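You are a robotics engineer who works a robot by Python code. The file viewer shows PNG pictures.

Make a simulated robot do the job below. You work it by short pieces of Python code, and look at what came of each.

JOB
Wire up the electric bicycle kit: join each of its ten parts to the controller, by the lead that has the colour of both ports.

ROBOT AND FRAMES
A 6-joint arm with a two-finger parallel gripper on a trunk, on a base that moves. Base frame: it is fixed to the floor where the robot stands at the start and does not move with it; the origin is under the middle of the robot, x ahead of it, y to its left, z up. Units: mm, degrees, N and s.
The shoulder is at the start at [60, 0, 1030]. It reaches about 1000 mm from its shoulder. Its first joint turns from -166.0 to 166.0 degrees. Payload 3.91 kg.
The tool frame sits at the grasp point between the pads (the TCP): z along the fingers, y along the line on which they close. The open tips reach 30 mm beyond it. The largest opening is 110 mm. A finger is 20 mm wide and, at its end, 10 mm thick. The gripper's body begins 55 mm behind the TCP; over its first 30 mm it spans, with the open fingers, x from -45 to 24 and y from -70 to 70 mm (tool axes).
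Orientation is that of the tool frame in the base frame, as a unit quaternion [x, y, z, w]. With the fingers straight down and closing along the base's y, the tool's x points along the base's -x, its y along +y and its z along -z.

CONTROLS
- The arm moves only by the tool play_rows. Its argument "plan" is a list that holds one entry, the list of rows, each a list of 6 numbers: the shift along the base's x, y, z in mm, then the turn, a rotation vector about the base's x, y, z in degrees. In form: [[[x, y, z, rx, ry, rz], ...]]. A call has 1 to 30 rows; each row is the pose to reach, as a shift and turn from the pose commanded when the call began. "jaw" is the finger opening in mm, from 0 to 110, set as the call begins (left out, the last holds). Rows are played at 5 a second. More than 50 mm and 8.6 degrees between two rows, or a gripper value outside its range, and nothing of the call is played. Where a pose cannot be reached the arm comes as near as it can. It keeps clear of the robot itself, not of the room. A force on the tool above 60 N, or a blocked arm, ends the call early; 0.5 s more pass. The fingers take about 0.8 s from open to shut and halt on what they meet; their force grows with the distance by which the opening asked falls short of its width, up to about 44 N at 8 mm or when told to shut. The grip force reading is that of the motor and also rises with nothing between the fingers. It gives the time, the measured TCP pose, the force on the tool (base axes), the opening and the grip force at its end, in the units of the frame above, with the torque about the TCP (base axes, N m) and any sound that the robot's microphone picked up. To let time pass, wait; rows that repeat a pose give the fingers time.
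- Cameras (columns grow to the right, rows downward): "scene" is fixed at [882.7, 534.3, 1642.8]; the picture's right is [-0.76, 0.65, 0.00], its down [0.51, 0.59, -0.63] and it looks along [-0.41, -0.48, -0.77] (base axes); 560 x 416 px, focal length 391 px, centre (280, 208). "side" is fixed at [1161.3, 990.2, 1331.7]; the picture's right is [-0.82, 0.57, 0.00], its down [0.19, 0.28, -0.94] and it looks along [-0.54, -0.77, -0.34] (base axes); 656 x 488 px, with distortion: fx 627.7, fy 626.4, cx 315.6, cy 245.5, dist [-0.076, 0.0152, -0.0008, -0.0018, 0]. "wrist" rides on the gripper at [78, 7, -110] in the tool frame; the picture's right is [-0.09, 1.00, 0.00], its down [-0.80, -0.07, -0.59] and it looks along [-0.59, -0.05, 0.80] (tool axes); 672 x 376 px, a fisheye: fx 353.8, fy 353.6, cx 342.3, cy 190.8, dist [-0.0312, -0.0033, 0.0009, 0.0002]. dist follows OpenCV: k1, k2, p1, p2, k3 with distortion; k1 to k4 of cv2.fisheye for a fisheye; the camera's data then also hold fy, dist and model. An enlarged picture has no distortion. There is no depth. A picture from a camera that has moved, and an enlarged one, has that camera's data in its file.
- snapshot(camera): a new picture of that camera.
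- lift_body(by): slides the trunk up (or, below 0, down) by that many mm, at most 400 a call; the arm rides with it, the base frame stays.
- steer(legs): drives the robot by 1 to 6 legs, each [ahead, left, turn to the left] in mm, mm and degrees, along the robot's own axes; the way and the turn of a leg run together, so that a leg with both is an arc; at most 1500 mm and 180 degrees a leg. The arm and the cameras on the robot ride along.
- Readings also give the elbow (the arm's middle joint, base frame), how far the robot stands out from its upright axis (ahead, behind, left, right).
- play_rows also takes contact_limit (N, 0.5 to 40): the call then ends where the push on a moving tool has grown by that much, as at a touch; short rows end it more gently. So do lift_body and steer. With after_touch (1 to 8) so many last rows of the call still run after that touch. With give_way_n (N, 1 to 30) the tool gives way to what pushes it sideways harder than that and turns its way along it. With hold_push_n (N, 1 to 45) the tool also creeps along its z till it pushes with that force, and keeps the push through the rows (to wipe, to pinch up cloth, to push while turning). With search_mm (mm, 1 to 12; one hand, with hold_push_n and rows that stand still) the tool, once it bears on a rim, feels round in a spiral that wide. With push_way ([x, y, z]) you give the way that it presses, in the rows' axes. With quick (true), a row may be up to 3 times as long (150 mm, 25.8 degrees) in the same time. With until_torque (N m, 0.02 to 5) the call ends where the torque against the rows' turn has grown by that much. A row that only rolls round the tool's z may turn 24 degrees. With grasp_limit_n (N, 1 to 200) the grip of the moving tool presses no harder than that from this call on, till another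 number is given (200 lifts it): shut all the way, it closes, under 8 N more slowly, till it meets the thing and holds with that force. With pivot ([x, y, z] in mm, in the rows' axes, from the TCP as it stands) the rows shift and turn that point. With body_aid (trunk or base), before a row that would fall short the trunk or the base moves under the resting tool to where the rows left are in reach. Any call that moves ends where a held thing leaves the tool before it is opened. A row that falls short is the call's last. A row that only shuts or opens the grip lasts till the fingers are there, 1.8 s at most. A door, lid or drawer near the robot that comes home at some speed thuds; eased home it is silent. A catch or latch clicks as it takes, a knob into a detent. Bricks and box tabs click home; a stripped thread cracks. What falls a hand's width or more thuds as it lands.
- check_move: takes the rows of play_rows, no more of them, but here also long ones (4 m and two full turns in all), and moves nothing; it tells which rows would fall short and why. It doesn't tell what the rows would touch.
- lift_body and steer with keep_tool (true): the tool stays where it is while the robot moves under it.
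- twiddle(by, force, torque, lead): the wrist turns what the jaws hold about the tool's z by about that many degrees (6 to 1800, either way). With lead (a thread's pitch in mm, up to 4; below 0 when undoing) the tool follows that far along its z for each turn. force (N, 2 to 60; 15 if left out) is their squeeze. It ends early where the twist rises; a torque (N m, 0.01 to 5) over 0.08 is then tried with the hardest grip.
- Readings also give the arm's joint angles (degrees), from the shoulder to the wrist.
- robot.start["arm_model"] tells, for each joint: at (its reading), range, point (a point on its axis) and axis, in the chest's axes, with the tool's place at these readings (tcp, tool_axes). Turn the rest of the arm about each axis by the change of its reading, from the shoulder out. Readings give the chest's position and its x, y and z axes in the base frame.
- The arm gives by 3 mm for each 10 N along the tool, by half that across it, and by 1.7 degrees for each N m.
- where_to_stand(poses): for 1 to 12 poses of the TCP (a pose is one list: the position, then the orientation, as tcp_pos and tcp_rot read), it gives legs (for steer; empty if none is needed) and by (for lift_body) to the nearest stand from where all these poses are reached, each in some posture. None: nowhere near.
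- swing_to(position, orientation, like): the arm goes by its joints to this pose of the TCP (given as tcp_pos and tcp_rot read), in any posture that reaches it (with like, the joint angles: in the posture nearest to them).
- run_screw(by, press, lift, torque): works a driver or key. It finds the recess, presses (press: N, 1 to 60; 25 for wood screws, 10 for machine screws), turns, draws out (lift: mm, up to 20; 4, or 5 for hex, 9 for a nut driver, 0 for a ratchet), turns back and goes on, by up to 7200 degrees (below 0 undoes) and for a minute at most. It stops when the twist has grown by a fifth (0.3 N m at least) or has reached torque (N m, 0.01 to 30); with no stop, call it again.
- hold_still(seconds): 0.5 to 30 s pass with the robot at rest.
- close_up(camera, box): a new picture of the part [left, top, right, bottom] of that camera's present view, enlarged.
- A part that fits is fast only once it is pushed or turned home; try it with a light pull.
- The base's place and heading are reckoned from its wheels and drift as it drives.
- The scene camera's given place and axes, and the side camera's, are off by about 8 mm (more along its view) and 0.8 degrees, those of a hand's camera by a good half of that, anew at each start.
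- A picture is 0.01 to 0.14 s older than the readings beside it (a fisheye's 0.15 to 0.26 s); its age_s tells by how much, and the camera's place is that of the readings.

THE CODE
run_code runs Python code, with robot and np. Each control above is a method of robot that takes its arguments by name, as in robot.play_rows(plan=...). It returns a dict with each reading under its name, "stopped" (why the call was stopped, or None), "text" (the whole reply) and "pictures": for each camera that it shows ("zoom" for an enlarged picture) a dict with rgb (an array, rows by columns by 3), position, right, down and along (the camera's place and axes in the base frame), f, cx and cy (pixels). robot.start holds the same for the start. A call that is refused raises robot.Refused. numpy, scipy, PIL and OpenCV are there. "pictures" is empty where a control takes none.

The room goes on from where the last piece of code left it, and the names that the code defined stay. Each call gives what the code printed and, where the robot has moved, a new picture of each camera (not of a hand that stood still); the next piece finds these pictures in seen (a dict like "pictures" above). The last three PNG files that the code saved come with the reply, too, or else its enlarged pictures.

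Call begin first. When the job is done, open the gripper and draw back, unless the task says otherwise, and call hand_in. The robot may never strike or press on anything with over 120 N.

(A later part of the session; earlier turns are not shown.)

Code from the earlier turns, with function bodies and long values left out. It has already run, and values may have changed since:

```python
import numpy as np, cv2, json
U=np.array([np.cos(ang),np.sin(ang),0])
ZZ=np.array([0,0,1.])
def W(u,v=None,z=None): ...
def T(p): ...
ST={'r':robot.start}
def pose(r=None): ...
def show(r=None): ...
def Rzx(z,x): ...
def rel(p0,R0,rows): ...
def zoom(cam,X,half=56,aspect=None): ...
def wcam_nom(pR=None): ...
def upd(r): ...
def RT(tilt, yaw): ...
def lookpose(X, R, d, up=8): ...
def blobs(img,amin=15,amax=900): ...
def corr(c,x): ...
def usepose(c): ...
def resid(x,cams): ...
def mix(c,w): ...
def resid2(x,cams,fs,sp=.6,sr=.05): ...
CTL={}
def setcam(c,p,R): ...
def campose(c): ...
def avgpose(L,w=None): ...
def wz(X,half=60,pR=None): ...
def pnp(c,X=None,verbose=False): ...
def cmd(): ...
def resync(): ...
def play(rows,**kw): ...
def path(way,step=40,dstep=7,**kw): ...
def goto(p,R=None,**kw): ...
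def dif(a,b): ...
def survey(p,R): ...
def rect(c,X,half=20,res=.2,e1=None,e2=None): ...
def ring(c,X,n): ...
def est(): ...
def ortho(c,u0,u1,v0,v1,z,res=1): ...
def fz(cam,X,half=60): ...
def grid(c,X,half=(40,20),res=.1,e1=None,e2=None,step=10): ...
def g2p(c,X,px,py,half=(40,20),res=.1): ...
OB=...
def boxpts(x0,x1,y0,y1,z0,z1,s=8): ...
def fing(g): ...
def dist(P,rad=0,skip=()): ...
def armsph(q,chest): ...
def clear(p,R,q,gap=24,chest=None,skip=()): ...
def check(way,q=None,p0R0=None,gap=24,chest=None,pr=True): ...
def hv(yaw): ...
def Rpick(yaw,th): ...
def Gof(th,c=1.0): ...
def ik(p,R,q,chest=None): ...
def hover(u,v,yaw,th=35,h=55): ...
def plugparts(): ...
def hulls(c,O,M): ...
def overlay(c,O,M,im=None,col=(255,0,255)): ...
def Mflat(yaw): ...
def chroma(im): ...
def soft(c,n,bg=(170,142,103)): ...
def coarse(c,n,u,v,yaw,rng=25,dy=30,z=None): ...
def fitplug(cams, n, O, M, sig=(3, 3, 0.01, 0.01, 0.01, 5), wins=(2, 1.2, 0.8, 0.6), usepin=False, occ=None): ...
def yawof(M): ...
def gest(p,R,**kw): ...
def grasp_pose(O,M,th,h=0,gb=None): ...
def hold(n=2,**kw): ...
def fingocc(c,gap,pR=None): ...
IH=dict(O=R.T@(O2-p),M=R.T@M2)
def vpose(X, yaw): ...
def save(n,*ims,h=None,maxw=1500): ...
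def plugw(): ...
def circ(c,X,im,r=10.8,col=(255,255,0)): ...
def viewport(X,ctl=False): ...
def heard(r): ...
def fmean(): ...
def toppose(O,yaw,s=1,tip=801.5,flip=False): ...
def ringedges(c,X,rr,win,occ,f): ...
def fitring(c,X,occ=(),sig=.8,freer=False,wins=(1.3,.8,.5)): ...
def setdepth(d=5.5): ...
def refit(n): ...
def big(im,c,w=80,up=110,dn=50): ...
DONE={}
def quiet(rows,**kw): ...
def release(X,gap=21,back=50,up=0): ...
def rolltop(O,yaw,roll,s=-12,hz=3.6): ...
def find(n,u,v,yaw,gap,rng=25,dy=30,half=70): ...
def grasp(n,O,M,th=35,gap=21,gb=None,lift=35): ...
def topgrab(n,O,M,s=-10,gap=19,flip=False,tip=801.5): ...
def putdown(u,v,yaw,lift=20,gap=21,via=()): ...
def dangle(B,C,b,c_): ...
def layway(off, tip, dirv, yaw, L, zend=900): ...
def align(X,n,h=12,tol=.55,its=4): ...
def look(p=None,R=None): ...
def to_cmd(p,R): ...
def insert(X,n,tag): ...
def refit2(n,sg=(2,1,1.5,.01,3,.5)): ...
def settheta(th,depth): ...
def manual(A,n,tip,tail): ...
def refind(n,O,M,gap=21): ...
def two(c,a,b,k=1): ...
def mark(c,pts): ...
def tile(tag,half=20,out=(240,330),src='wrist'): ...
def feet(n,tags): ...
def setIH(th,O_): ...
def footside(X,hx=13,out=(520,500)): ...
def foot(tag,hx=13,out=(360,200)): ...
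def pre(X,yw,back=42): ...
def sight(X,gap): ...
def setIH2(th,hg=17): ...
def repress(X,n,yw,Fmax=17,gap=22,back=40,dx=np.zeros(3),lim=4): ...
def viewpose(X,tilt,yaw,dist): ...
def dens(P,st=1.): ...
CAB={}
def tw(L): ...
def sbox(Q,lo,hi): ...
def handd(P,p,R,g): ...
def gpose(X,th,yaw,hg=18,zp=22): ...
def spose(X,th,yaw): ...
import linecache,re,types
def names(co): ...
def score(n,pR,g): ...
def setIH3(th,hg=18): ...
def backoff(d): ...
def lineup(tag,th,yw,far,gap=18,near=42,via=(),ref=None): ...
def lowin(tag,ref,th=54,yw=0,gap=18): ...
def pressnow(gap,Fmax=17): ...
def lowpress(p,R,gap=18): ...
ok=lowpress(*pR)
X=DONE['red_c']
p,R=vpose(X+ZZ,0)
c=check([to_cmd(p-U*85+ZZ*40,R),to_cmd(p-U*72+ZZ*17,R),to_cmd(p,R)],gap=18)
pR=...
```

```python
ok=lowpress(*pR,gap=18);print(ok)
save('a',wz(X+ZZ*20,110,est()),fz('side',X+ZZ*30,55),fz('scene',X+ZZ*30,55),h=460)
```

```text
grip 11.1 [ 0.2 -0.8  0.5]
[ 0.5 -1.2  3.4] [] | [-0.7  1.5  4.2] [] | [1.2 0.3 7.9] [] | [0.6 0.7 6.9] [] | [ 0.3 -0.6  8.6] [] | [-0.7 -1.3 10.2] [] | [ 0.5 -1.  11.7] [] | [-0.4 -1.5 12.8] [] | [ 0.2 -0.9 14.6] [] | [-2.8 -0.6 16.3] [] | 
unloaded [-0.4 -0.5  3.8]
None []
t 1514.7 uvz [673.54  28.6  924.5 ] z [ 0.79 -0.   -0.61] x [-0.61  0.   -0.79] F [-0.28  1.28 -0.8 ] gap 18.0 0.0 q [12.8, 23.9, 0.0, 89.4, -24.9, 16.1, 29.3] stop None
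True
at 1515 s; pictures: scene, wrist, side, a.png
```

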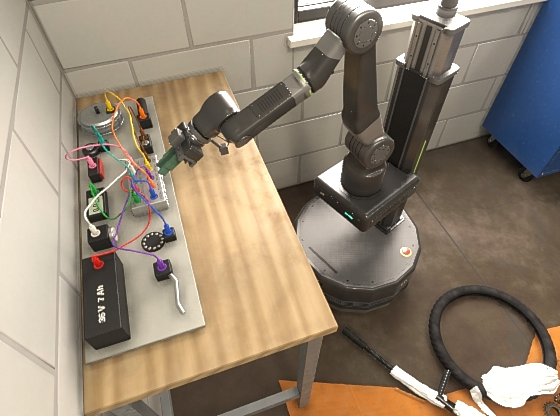

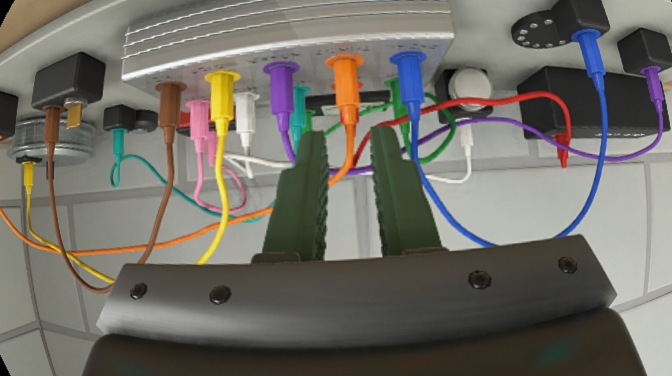

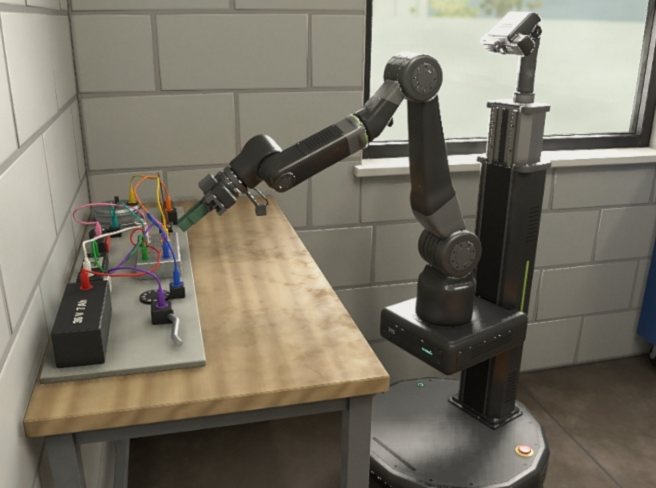

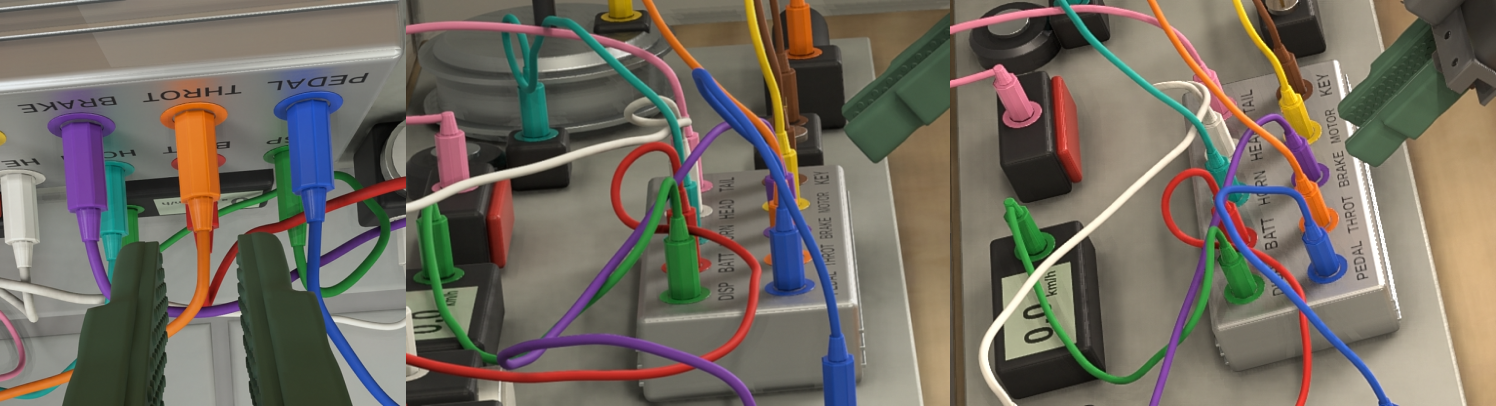

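```python
for tag,n in (('purple_c','purple'),('orange_c','orange'),('blue_c','blue')):
    dx=lineup(tag,45,0,65)
    if dx is None or np.abs(dx).max()>2: print('halt',tag);break
    ok=repress(DONE[tag],n,0,dx=dx,gap=18,back=62);print(tag,ok)
    if not ok: break
feet('b',['purple_c','orange_c','blue_c','yellow_c'])
```

```text
chk err 0.0 margin 63 step 13 min|q6| 16 [(0.2, 'purp1'), (73.2, 'purp1'), (101.1, 'purp1')] qend [17. 24.  0. 82. -6. 30.  8.]
t 1519.2 uvz [685.97  -7.87 916.  ] z [ 0.7   0.   -0.71] x [-0.71  0.   -0.7 ] F [ 0.46 -0.36  0.4 ] gap 18.0 0.1 q [17.0, 26.7, 0.0, 79.9, -5.8, 28.7, 8.0] stop None
ring shift [ 0.42 -0.62 -0.32] bias [ 0.25 -0.   -0.  ] n 83 med 0.48
grip 10.8 [-1.3  3.4  0.4]
[-1.9  3.6  2. ] [] | [-0.3  4.9  4.5] [] | [-0.8  3.9  6.8] [] | [-0.1  3.7  5.8] [] | [1.9 4.  9.3] [] | [ 0.   4.6 11.5] [] | [ 0.   3.2 13.1] [] | [-0.6  5.4 14.8] [] | [ 0.1  5.3 16.3] [] | 
unloaded [-1.3  3.4  3.9]
[]
t 1542.6 uvz [671.88  -7.76 927.3 ] z [ 0.71  0.01 -0.7 ] x [-0.7  -0.   -0.71] F [-0.17 -0.39  1.4 ] gap 18.4 0.0 q [17.1, 24.3, 0.0, 81.7, -5.7, 28.8, 7.8] stop None
purple_c True
chk err 0.0 margin 69 step 5 min|q6| 29 [(1.9, 'purp1'), (71.5, 'bluarch'), (101.1, 'purp1')] qend [ 12.  24.   0.  83. -13.  30.  18.]
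t 1547.2 uvz [685.65  27.51 916.9 ] z [ 0.71  0.   -0.71] x [-0.71 -0.   -0.71] F [-0.49 -0.4  -0.7 ] gap 18.4 0.1 q [12.9, 26.6, 0.0, 81.5, -12.4, 27.6, 16.8] stop None
ring shift [ 0.4  -0.19 -0.57] bias [ 0.14 -0.   -0.  ] n 84 med 0.30
grip 11.0 [ 0.8  1.2 -0.2]
[3.3 1.8 1.4] [] | [3.8 1.2 4.1] [] | [2.6 0.4 7.8] [] | [2.5 1.7 7.5] [] | [3.2 1.2 9.3] [] | [ 1.5 -1.2 11.4] [] | [ 3.4  1.1 12.8] [] | [ 4.1  1.3 14.1] [] | [ 4.7  1.  19. ] [] | 
unloaded [3.1 0.9 5. ]
[]
t 1570.5 uvz [671.11  29.06 926.5 ] z [ 0.71 -0.   -0.71] x [-0.71 -0.   -0.71] F [-0.15 -0.17 -0.1 ] gap 17.9 0.1 q [12.5, 24.4, 0.0, 83.1, -13.5, 28.6, 17.9] stop None
orange_c True
chk err 0.0 margin 68 step 4 min|q6| 29 [(2.2, 'purp1'), (71.6, 'bluarch'), (102.1, 'purp1')] qend [  8.  24.   0.  84. -19.  29.  26.]
t 1575.0 uvz [686.39  65.44 915.2 ] z [ 0.71  0.   -0.71] x [-0.71  0.   -0.71] F [ 0.24 -0.34  0.1 ] gap 17.9 0.0 q [8.8, 27.0, 0.0, 82.1, -18.9, 27.8, 25.7] stop None
ring shift [ 0.3  -0.14  0.74] bias [-0.07 -0.    0.  ] n 59 med 0.40
grip 11.7 [0.1 1.2 0.7]
[ 0.5 -1.8  2. ] [] | [0.9 0.5 4.9] [] | [1.3 0.7 6.5] [] | [0.6 0.6 8.2] [] | [ 1.5  0.5 10.2] [] | [ 2.   0.4 12.3] [] | [ 0.5  1.4 12.7] [] | [ 2.7  1.4 16. ] [] | 
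unloaded [1.2 1.4 5.3]
[]
t 1596.4 uvz [673.34  64.24 927.4 ] z [ 0.71  0.   -0.7 ] x [-0.7  -0.   -0.71] F [-0.21 -0.83 -0.2 ] gap 17.7 0.1 q [8.5, 24.8, 0.0, 83.4, -18.9, 28.5, 25.6] stop None
blue_c True
at 1596 s; pictures: scene, wrist, side, a.png, b.png
```

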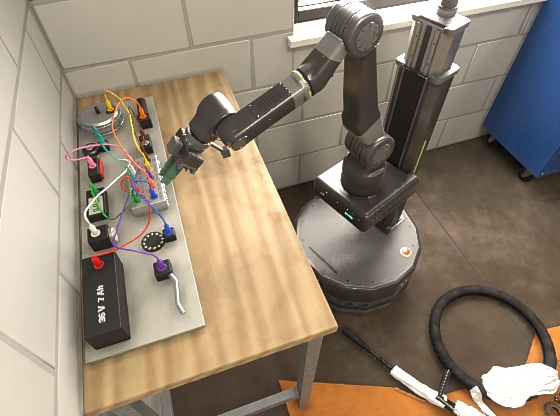

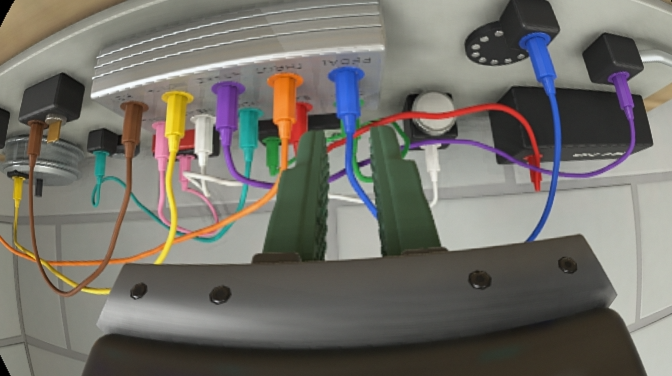

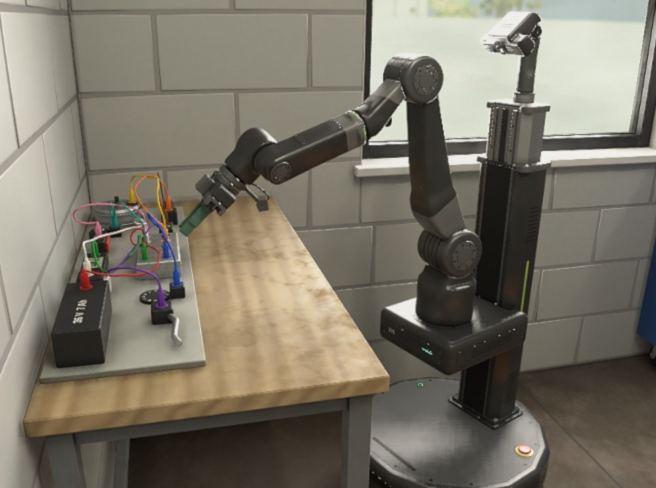

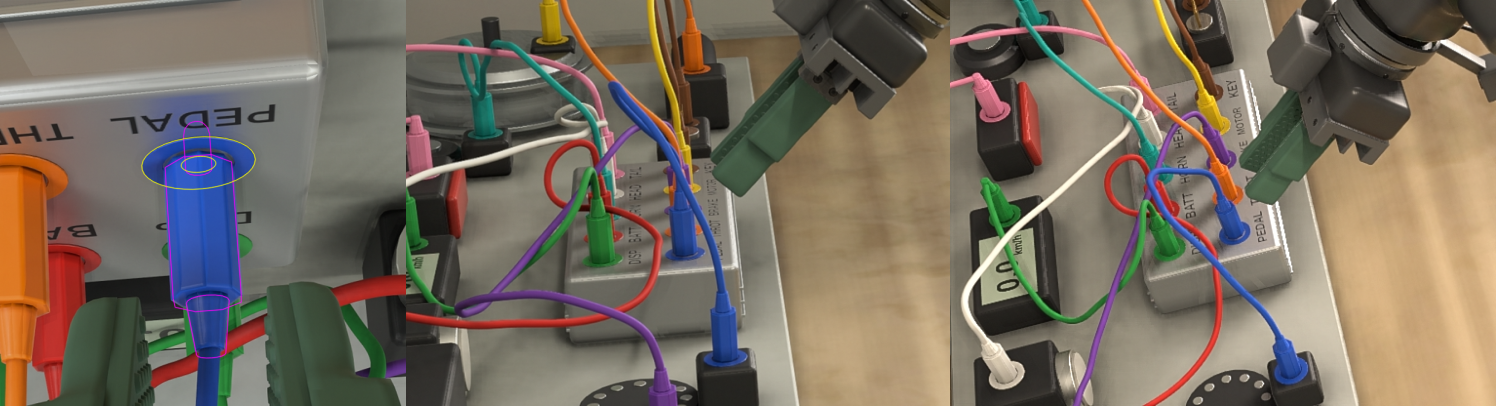

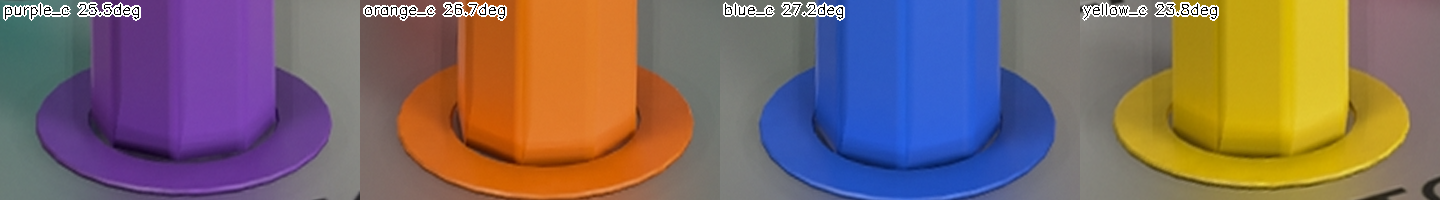

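```python
dx=lineup('blue_p',42,-15,65,gap=22,via=[(W(640,130,950),RT(40,-10))])
if dx is not None and np.abs(dx).max()<2:
    ok=repress(DONE['blue_p'],'blue',-15,dx=dx,gap=22,back=62);print(ok)
feet('b',['blue_p','purple_p','white_p','red_p'])
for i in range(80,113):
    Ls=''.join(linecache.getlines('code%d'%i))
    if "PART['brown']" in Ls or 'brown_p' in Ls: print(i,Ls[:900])
```

```text
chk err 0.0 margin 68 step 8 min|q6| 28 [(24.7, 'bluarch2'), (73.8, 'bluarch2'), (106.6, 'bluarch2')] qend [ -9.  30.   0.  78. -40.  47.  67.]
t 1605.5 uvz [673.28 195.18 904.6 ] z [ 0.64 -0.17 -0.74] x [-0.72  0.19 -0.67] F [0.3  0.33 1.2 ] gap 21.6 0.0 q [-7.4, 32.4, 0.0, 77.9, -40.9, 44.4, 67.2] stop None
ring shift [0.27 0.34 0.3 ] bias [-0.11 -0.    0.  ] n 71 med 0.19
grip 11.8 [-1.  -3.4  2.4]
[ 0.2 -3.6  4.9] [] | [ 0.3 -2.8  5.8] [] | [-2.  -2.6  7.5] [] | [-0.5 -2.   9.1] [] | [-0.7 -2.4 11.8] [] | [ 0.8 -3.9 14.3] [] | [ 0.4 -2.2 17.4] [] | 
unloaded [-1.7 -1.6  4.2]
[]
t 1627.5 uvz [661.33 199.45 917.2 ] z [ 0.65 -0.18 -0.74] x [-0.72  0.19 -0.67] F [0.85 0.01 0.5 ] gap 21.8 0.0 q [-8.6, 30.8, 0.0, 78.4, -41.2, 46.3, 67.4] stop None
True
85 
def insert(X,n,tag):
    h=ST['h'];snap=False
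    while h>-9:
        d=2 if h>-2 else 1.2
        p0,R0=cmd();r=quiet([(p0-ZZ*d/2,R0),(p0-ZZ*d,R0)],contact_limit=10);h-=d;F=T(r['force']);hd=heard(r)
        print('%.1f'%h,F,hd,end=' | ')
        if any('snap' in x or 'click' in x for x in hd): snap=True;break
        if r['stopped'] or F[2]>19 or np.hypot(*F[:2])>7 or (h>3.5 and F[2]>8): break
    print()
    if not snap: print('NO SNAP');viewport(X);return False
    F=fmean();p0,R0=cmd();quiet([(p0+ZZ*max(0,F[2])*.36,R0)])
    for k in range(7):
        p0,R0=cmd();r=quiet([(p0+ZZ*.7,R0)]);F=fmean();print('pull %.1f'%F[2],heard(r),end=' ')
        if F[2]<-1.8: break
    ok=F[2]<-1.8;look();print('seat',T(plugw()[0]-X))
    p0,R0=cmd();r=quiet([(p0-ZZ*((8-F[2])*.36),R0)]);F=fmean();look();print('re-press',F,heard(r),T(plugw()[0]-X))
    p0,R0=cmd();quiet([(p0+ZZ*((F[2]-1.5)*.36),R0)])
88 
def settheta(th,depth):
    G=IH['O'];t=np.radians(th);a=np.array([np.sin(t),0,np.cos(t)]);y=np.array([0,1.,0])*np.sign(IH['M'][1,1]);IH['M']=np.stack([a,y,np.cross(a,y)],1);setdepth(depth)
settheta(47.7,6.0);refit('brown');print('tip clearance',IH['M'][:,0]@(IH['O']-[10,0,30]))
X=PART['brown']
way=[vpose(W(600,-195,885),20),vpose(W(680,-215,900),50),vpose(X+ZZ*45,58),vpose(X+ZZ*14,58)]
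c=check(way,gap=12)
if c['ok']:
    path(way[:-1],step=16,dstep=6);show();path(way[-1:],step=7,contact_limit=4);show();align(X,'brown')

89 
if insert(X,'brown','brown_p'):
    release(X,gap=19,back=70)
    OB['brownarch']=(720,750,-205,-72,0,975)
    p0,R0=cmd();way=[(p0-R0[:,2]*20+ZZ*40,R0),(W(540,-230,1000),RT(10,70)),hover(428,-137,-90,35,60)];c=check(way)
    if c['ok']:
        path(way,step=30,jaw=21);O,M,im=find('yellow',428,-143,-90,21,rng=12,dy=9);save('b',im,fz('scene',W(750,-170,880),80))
at 1628 s; pictures: scene, wrist, side, a.png, b.png
```

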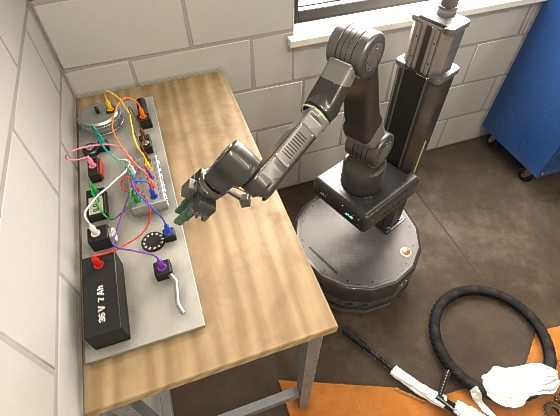

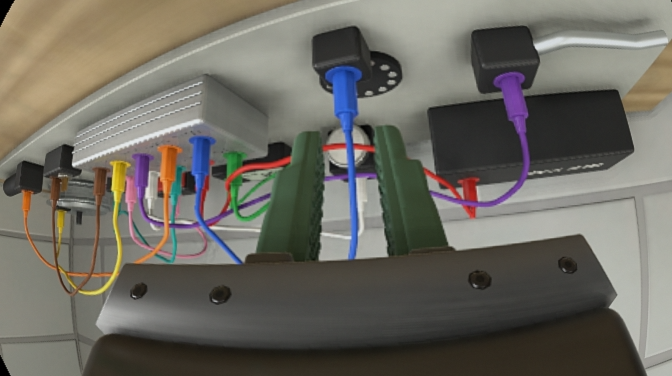

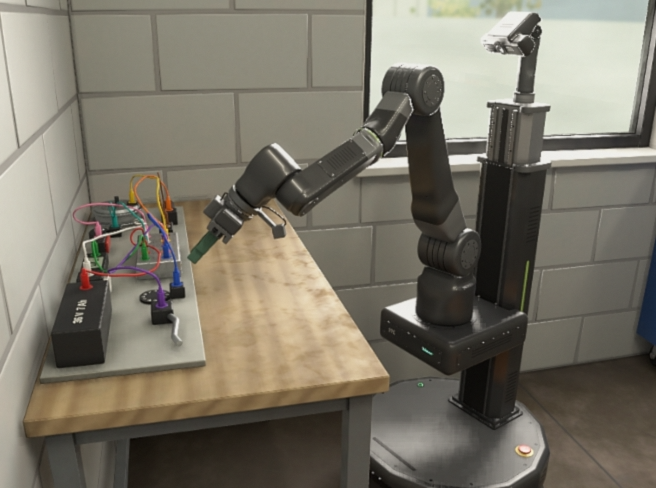

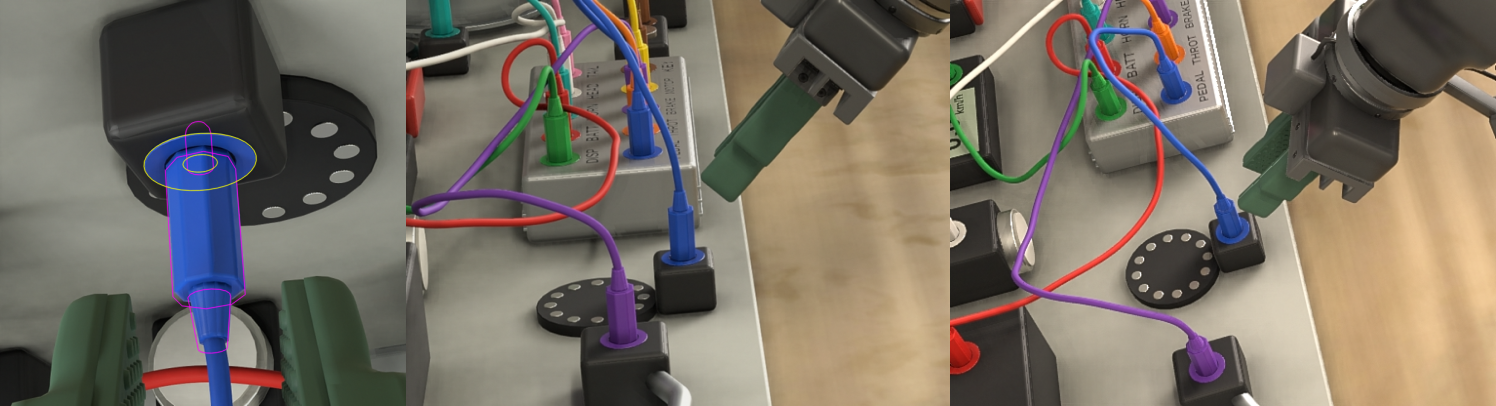

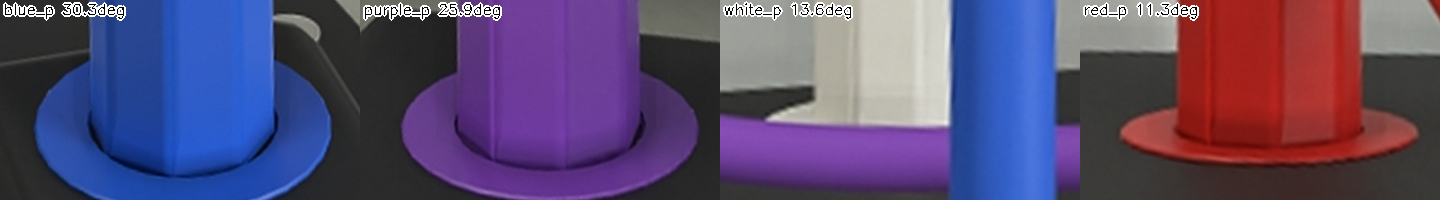

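```python
way=[(W(600,150,950),RT(35,-10)),(W(590,-150,950),RT(40,10)),(W(600,-235,880),RT(50,10)),(W(610,-245,862),RT(50,10))]
c=check(way,gap=100)
if c['ok'] or (c['err']<1 and c['st']<20 and c['c'][1][0]>3):
    path(way[:1],step=20);path(way[1:],step=30,jaw=100);upd(robot.hold_still(seconds=.6));look();show()
    feet('a',['brown_p','orange_p','yellow_p','teal_p','pink_p','green_p','pink_c','white_c'])
    save('b',*[tile(t) for t in ['brown_p','orange_p','yellow_p','teal_p','pink_p','green_p']])
```

```text
chk err 0.0 margin 64 step 6 min|q6| 41 [(35.6, 'table'), (53.1, 'table'), (98.8, 'table')] qend [ 53.  31.   0.  76.  49.  42. -70.]
t 1633.8 uvz [ 610.47 -245.45  862.1 ] z [ 0.76  0.13 -0.64] x [-0.63 -0.11 -0.77] F [-0.06 -0.13 -0.3 ] gap 99.9 0.0 q [52.6, 30.9, 0.0, 76.3, 48.9, 42.2, -69.7] stop None
at 1634 s; pictures: scene, wrist, side, a.png, b.png
```

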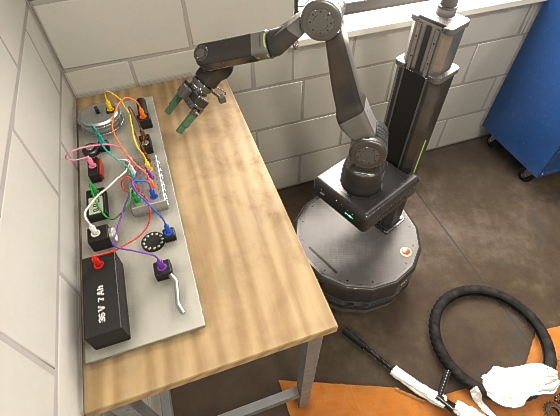

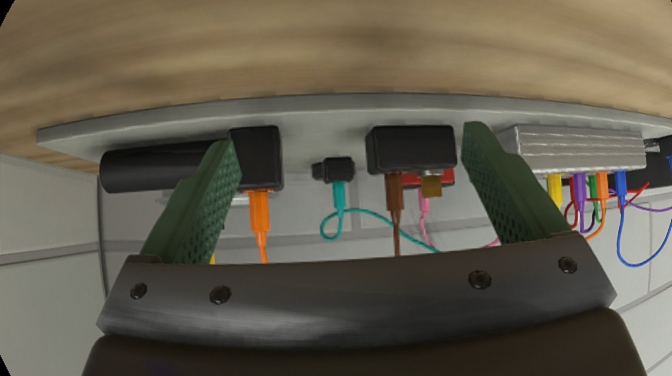

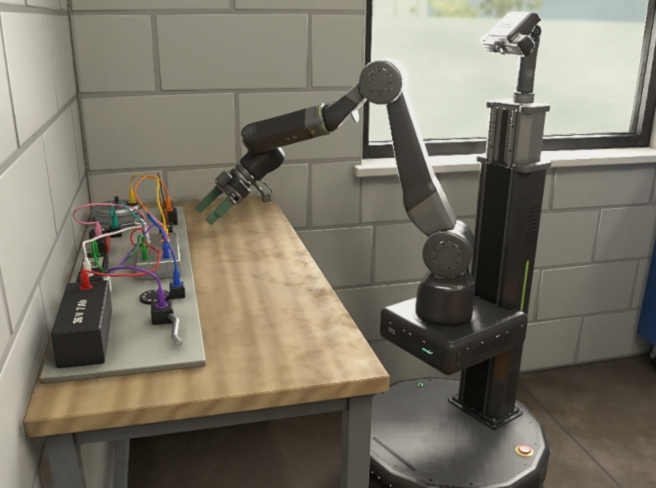

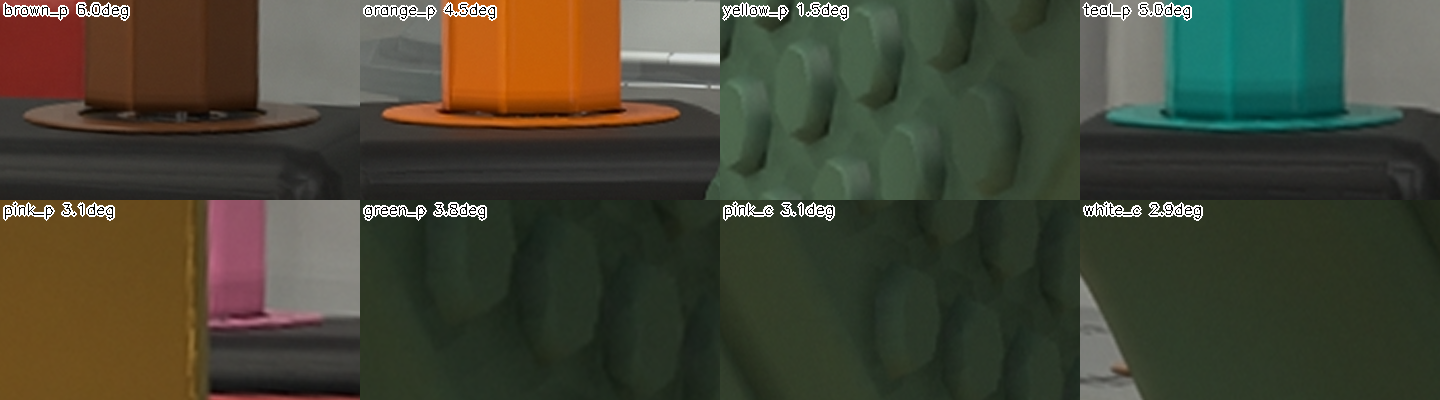

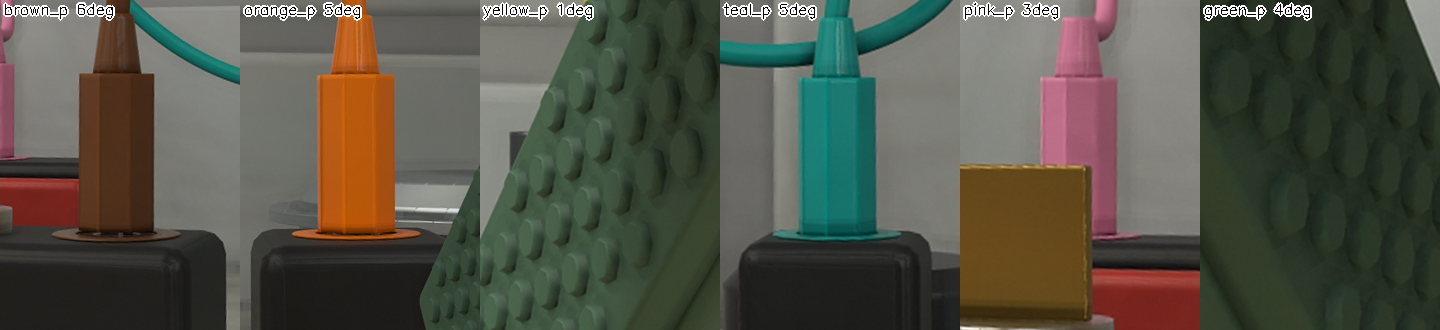

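```python
p0,R0=cmd();path([(p0+ZZ*45-U*10,R0)],step=20);hold(4,jaw=22)
dx=lineup('orange_p',42,20,65,gap=22)
ok=False
if dx is not None and np.abs(dx).max()<2:
    ok=repress(DONE['orange_p'],'orange',20,dx=dx,gap=22,back=70);print(ok)
if ok:
    X=DONE['brown_p'];R=RT(35,0);p=X+ZZ*29.5-R@np.array([9,0,29.5])
    way=[to_cmd(p-R[:,2]*90,R),to_cmd(p-R[:,2]*30,R)]
    c=check(way,gap=16);print(clear(p,R,c['q'],16,skip=('brownarch','plug_brown_p')))
    if c['err']<1 and c['st']<20:
        path(way[:1],step=15,jaw=16,contact_limit=5);upd(robot.hold_still(seconds=.5));look();path([to_cmd(p-R[:,2]*30,R)],step=10,contact_limit=3);dx=sight(X,16)
```

```text
chk err 0.0 margin 44 step 7 min|q6| 46 [(40.0, 'plug_orange_p'), (99.9, 'yelarch3'), (139.6, 'yelarch2')] qend [ 55.  41.   0.  46.  35.  69. -60.]
t 1643.4 uvz [ 678.47 -306.81  918.7 ] z [ 0.63  0.23 -0.74] x [-0.7  -0.25 -0.67] F [ 0.29 -0.21  0.  ] gap 22.4 0.0 q [53.5, 42.4, 0.0, 46.3, 35.2, 66.6, -59.3] stop None
ring shift [-0.25  0.38  0.11] bias [0.19 0.   0.  ] n 78 med 0.18
grip 11.7 [-0.8  0.6  0.9]
[-0.   0.6  2.5] [] | [-0.   1.4  4.9] [] | [0.1 2.  6.3] [] | [-0.3 -1.   8.5] [] | [-0.6 -1.6  8.5] [] | [-0.  -0.2 10.7] [] | [ 0.5  0.9 13.1] [] | [ 0.5  0.3 15.1] [] | 
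unloaded [-0.7 -1.2  3.6]
[]
t 1665.4 uvz [ 658.29 -313.14  938.1 ] z [ 0.63  0.22 -0.74] x [-0.7  -0.26 -0.67] F [-0.08 -0.89 -0.1 ] gap 22.0 0.1 q [54.8, 40.3, 0.0, 47.0, 35.0, 68.6, -59.5] stop None
True
chk err 0.0 margin 45 step 6 min|q6| 53 [(-0.8, 'brownarch'), (24.3, 'brownarch'), (60.0, 'brownarch')] qend [ 37.  36.   0.  58.  11.  53. -20.]
((-0.6, 'yelarch2'), (3.7, 'brownarch'), (60.0, 'brownarch'))
t 1674.8 uvz [ 703.45 -196.73  926.4 ] z [ 0.58 -0.   -0.82] x [-0.82 -0.   -0.58] F [-0.07  0.72  0.9 ] gap 15.6 0.1 q [37.1, 35.9, 0.0, 57.4, 11.2, 53.2, -20.1] stop None
ring shift [-0.   -0.07  0.08] bias [-0.08  0.    0.  ] n 79 med 0.24
at 1675 s; pictures: scene, wrist, side, a.png
```

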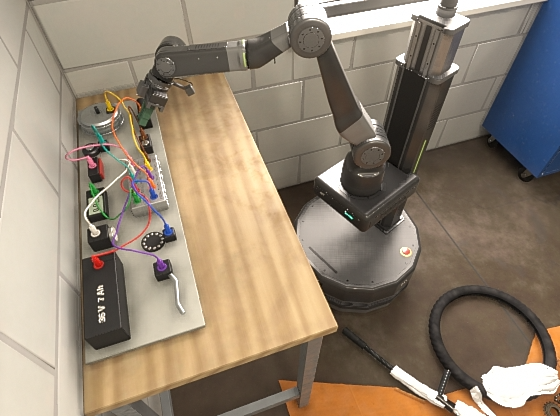

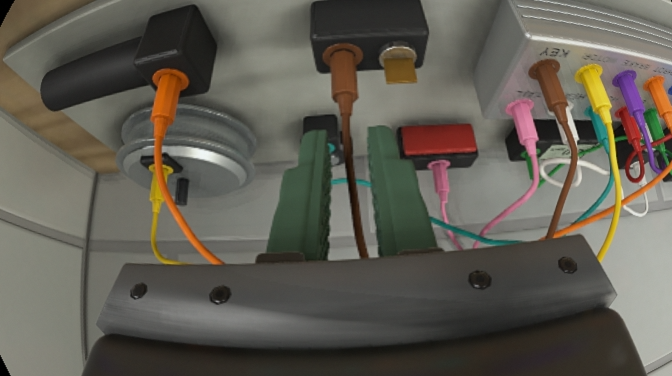

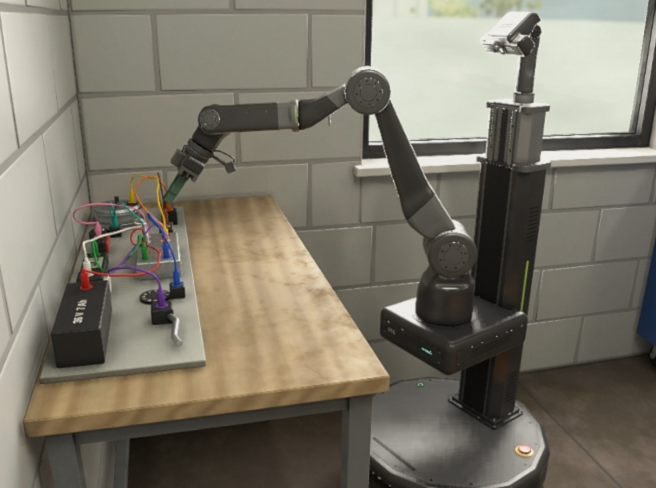

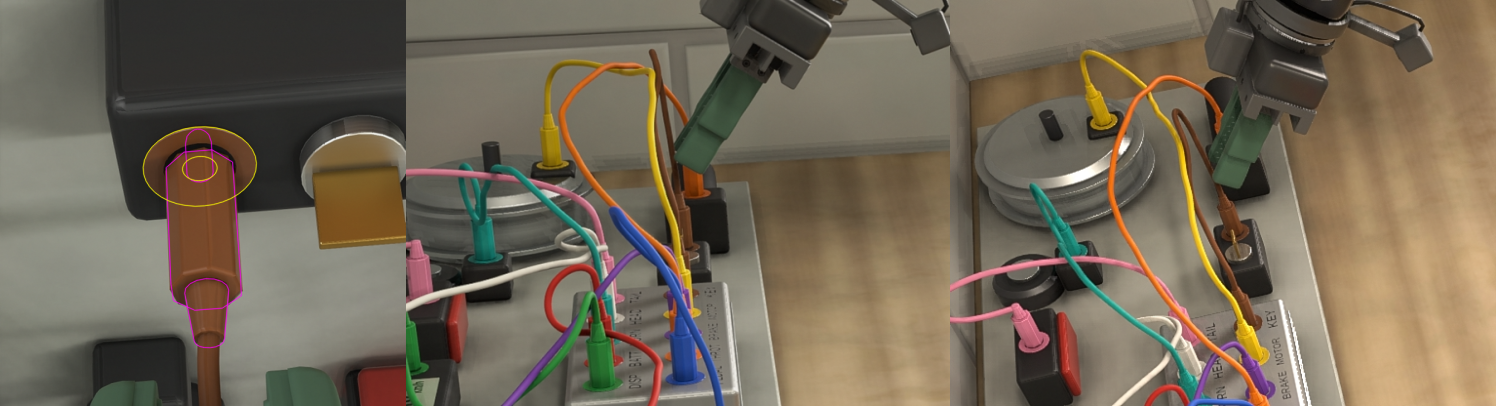

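```python
Abefore=wz(X+ZZ*10,70,est())
path([to_cmd(p-R[:,2]*10,R)],step=8,contact_limit=3);upd(robot.hold_still(seconds=.5));look()
r=path([to_cmd(p,R)],step=5,contact_limit=3);print(r['stopped'])
if not r['stopped']:
    r=hold(5,jaw=7);F=fmean();look();print(r['finger_gap'],r['grip_force'],F.round(1));Amid=wz(X+ZZ*22,70,est())
    for k in range(12):
        p0,R0=cmd();r=quiet([(p0-ZZ*1.2,R0)]*2);F=fmean();look();pe,Re=est();zc=(pe+Re@[9,0,29.5])[2];print(F.round(1),'%.1f'%zc,r['finger_gap'],heard(r),end=' | ')
        if F[2]>14.5 or np.hypot(*F[:2])>9 or zc<867.3: break
    p0,R0=cmd();quiet([(p0+ZZ*4,R0),(p0+ZZ*8,R0),(p0+ZZ*10,R0)]);hold(4,jaw=16)
    backoff(25);show();save('a',Abefore,Amid,wz(X+ZZ*10,70,est()),h=500)
```

```text
None
11.1 0.1 [-0.1  0.2  0.1]
[-1.1  0.3  1.9] 873.2 7.5 [] | [-0.7  0.9  4. ] 872.5 7.6 [] | [-0.2 -0.5  6. ] 871.3 7.6 [] | [-0.6  0.5  6.9] 872.1 7.7 [] | [-0.5 -0.3  9.3] 870.6 7.7 [] | [-0.6 -0.6  8.3] 870.9 7.7 [] | [ 0.  -0.9  9.9] 870.7 7.7 [] | [-0.6 -0.7 12.3] 869.6 7.7 [] | [ 0.4 -0.2 16. ] 870.3 7.7 [] | t 1693.2 uvz [ 705.05 -196.43  922.3 ] z [ 0.57  0.01 -0.82] x [-0.82 -0.   -0.57] F [-0.04  0.09  0.  ] gap 15.6 0.0 q [37.2, 36.4, 0.0, 57.2, 11.7, 53.1, -20.3] stop None
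at 1693 s; pictures: scene, wrist, side, a.png
```

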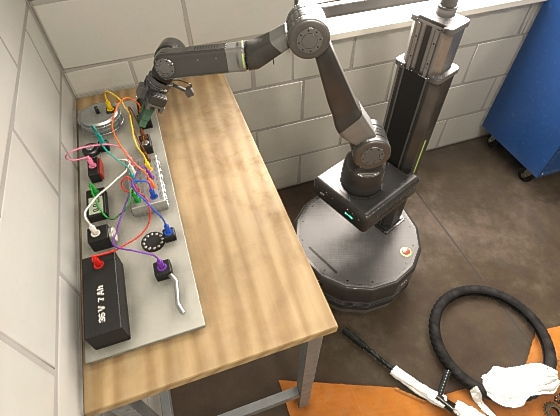

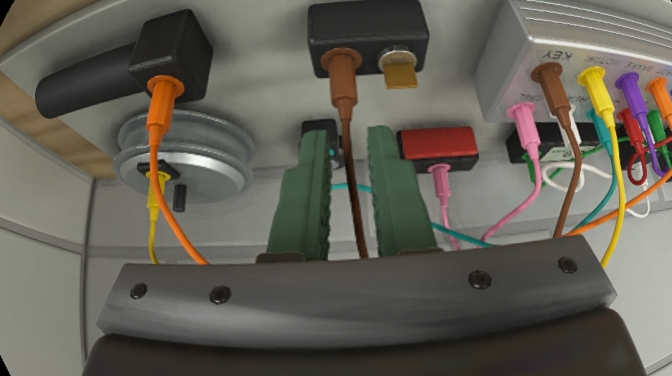

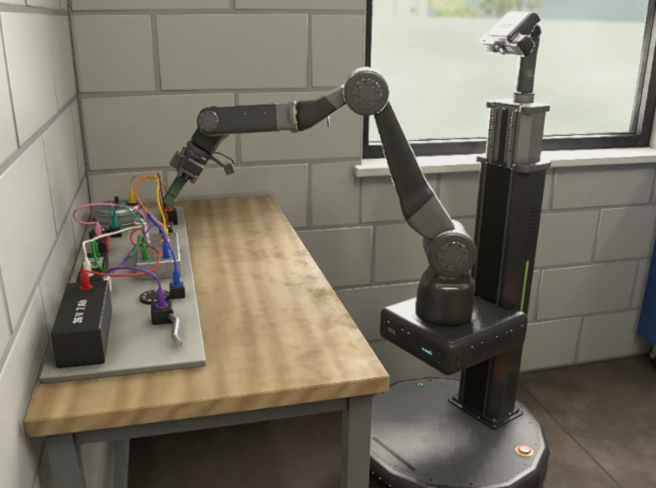

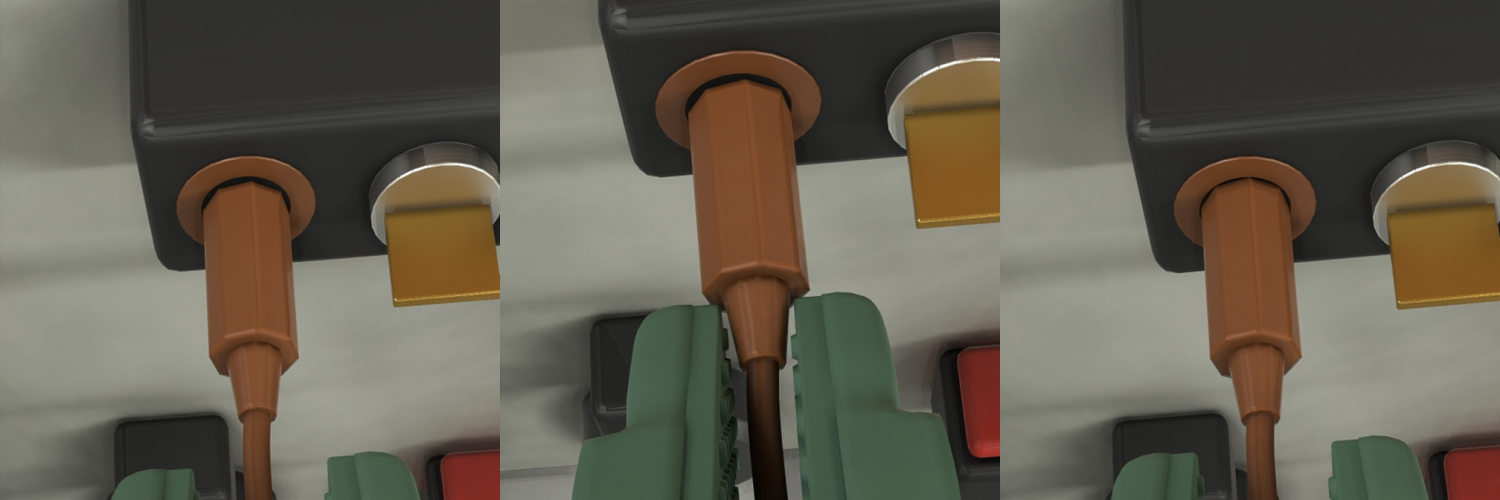

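```python
backoff(70);show()
OB['orarch']=(712,760,-298,-255,0,972)
CAB['orange']=np.vstack([CAB['orange'],tw([(719,-291,910),(718,-292,888)])]);CAB['yellow']=np.vstack([CAB['yellow'],tw([(805,-340,945),(813,-352,920),(813,-352,897)])])
CABP={n:dens(CAB[n],2) for n in CAB}
ch=np.array(ST['r']['chest position'])
for tag in ('yellow_p','teal_p','pink_p','green_p'):
    X=DONE[tag];res=[]
    for th in (20,25,30,35,40,45):
        for yaw in range(-70,71,10):
            p,R=gpose(X,th,yaw);tot,pd,w=score('none',(p,R),18)
            if tot>60: continue
            for dz in (0,150):
                q,e=ik(p,R,np.array([np.degrees(np.arctan2(p[1],p[0])),60,0,40,0,60,0.]),ch+[0,0,dz])
                if e<.5 and q[3]>14:
                    cl=clear(p,R,q,18,ch+[0,0,dz],skip=('plug_'+tag,'yelarch3','pinkarch'));res.append((round(tot),th,yaw,dz,w,cl,round(q[3])))
    res.sort(key=lambda x:(x[0],-min(x[5][1][0],x[5][2][0])));print(tag)
    for r_ in res[:5]: print('   ',r_)
```

```text
t 1696.9 uvz [ 665.87 -198.01  977.9 ] z [ 0.57  0.01 -0.82] x [-0.82 -0.   -0.57] F [ 0.57 -0.1  -0.2 ] gap 15.6 0.1 q [38.5, 29.9, 0.0, 57.9, 11.8, 58.9, -20.4] stop None
yellow_p
    (0, 45, 20, 150, {}, ((8.9, 'motor'), (-9.8, 'yelarch3'), (13.4, 'yelarch3')), 23)
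    (0, 40, 20, 150, {}, ((9.1, 'motor'), (-12.0, 'yelarch3'), (6.5, 'yelarch3')), 20)
    (0, 45, 10, 0, {}, ((8.9, 'motor'), (-13.6, 'yelarch3'), (11.8, 'yelarch3')), 19)
    (0, 45, 10, 150, {}, ((8.9, 'motor'), (-13.6, 'yelarch3'), (11.8, 'yelarch3')), 31)
    (0, 40, 10, 150, {}, ((9.1, 'motor'), (-14.5, 'yelarch3'), (4.8, 'yelarch3')), 28)
teal_p
pink_p
green_p
    (0, 35, -60, 150, {}, ((5.3, 'disp'), (-3.3, 'backcol'), (-4.8, 'bluarch')), 19)
    (0, 20, 0, 150, {}, ((6.7, 'disp'), (-14.3, 'pinkarch'), (31.4, 'pinkarch')), 22)
    (0, 20, 10, 150, {}, ((6.7, 'disp'), (-21.7, 'pinkarch'), (25.2, 'pinkarch')), 20)
    (7, 25, -50, 150, {'teal': (44, -1)}, ((6.1, 'disp'), (1.6, 'bluarch'), (22.9, 'bluarch')), 16)
    (7, 30, -50, 150, {'teal': (45, -1)}, ((5.7, 'disp'), (-3.8, 'bluarch'), (1.8, 'bluarch')), 23)
at 1697 s; pictures: scene, wrist, side
```

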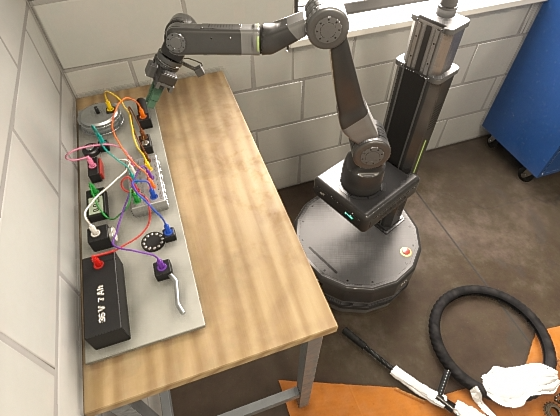

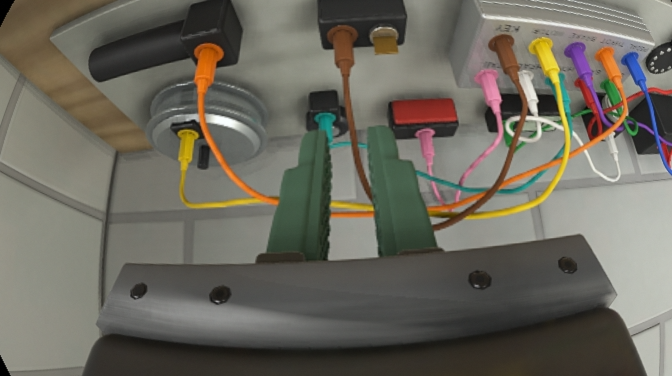

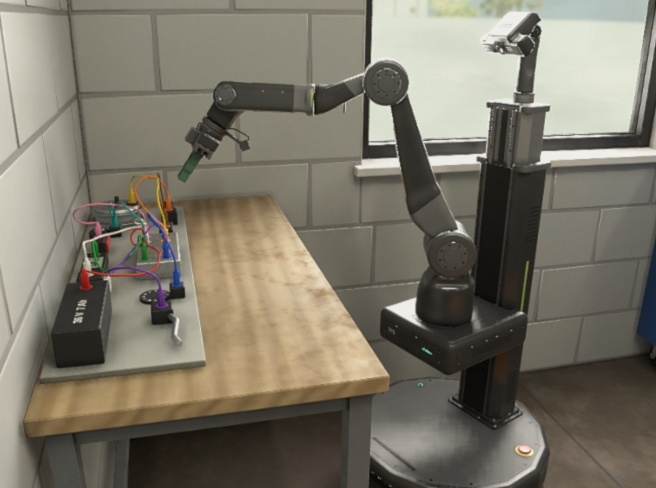

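```python
path([(W(600,-220,900),RT(45,15))],step=20);
r=upd(robot.lift_body(by=150));upd(robot.hold_still(seconds=.6));resync();look();show()
way=[(W(610,-260,960),RT(48,20)),(W(620,-330,875),RT(50,12))];c=check(way,gap=100)
if c['ok']:
    path(way,step=25,jaw=100);upd(robot.hold_still(seconds=.6));look();show()
    feet('b',['yellow_p','orange_p','brown_p','teal_p','pink_p','green_p','pink_c','brown_c'])
```

```text
t 1701.5 uvz [ 600.96 -220.93 1050.  ] z [ 0.68  0.18 -0.71] x [-0.68 -0.18 -0.71] F [ 0.61 -0.73  0.1 ] gap 15.6 0.1 q [49.9, 27.3, 0.0, 73.8, 39.5, 50.4, -61.5] stop None
chk err 0.0 margin 65 step 5 min|q6| 44 [(41.7, 'thr2'), (66.1, 'table'), (111.8, 'table')] qend [ 61.  49.   0.  69.  60.  44. -91.]
t 1704.4 uvz [ 618.03 -329.08  874.7 ] z [ 0.75  0.15 -0.64] x [-0.63 -0.14 -0.77] F [ 0.75  0.29 -0.9 ] gap 100.1 0.2 q [60.9, 48.6, 0.0, 69.4, 60.5, 43.4, -91.2] stop None
at 1704 s; pictures: scene, wrist, side, b.png
```

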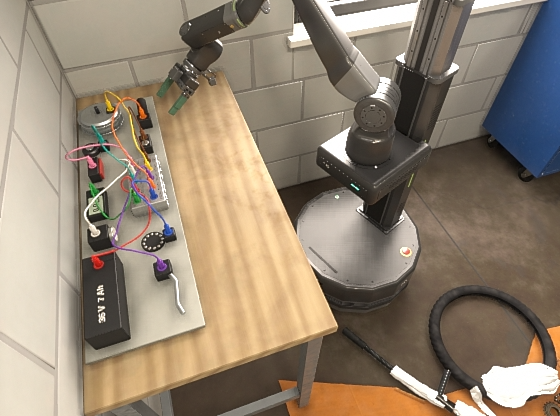

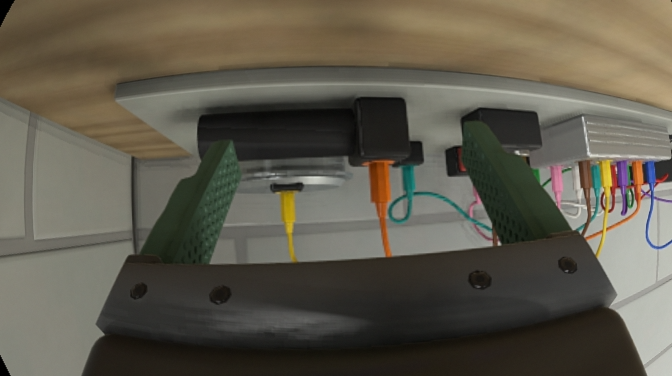

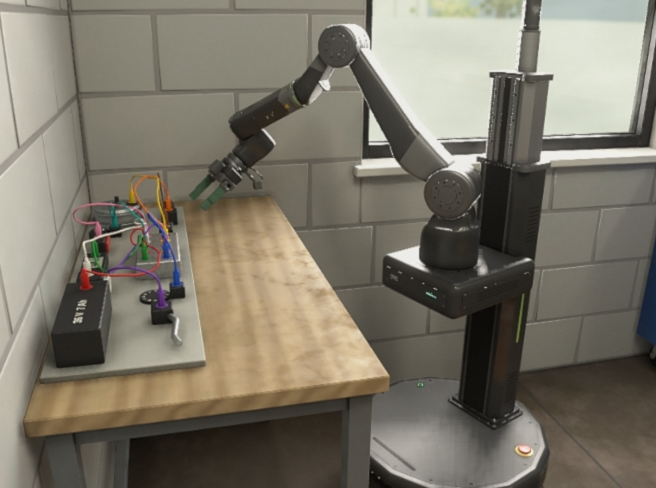

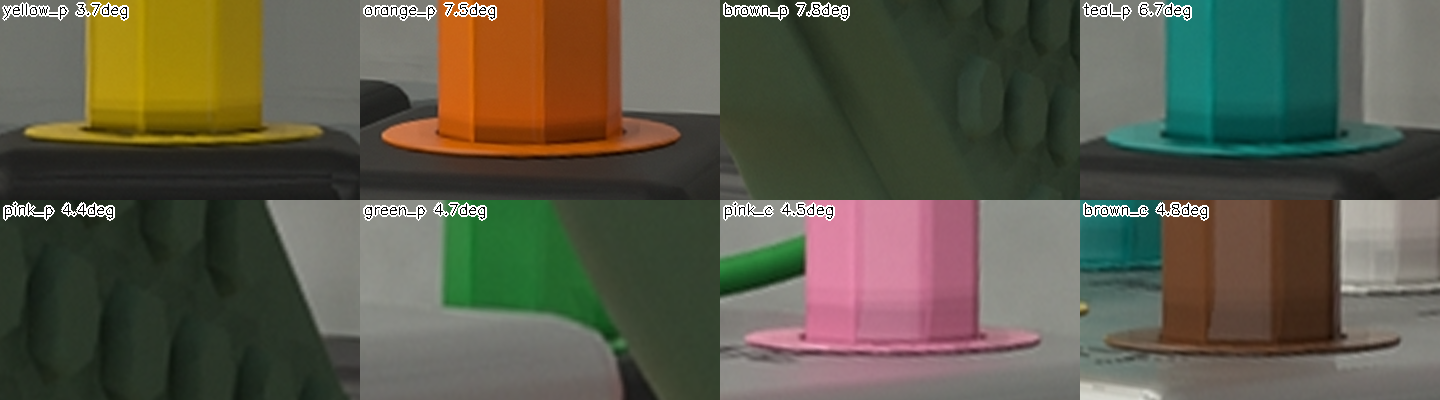

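```python
way=[(W(610,-250,885),RT(50,25)),(W(615,-175,885),RT(50,32))];c=check(way,gap=100)
if c['ok']:
    path(way,step=25);upd(robot.hold_still(seconds=.6));look();show()
    feet('a',['pink_p','green_p','brown_p','teal_p'])
way=[(W(615,-85,880),RT(50,25)),(W(620,-80,852),RT(50,25))];c=check(way,gap=100)
if c['ok']:
    path(way,step=20);upd(robot.hold_still(seconds=.6));look();show()
    feet('b',['pink_c','white_c','teal_c','red_c','brown_c','yellow_c','purple_c','orange_c','blue_c','brown_p','blue_p','purple_p'])
```

```text
chk err 0.0 margin 65 step 2 min|q6| 43 [(39.7, 'thr'), (68.1, 'table'), (113.8, 'table')] qend [  51.   43.    0.   79.   62.   50. -101.]
t 1706.9 uvz [ 613.53 -173.69  885.3 ] z [ 0.65  0.4  -0.64] x [-0.54 -0.34 -0.77] F [-0.17 -0.39  0.5 ] gap 100.1 0.2 q [51.0, 42.8, 0.0, 78.9, 62.4, 49.5, -101.2] stop None
chk err 0.0 margin 63 step 3 min|q6| 34 [(21.9, 'board'), (43.1, 'table'), (88.8, 'table')] qend [  41.   42.    0.   88.   76.   34. -105.]
t 1709.3 uvz [621.38 -79.15 852.5 ] z [ 0.69  0.33 -0.64] x [-0.58 -0.27 -0.77] F [-0.37 -0.14  0.5 ] gap 100.1 0.2 q [40.6, 41.8, 0.0, 88.1, 75.1, 33.7, -104.5] stop None
at 1709 s; pictures: scene, wrist, side, a.png, b.png
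```

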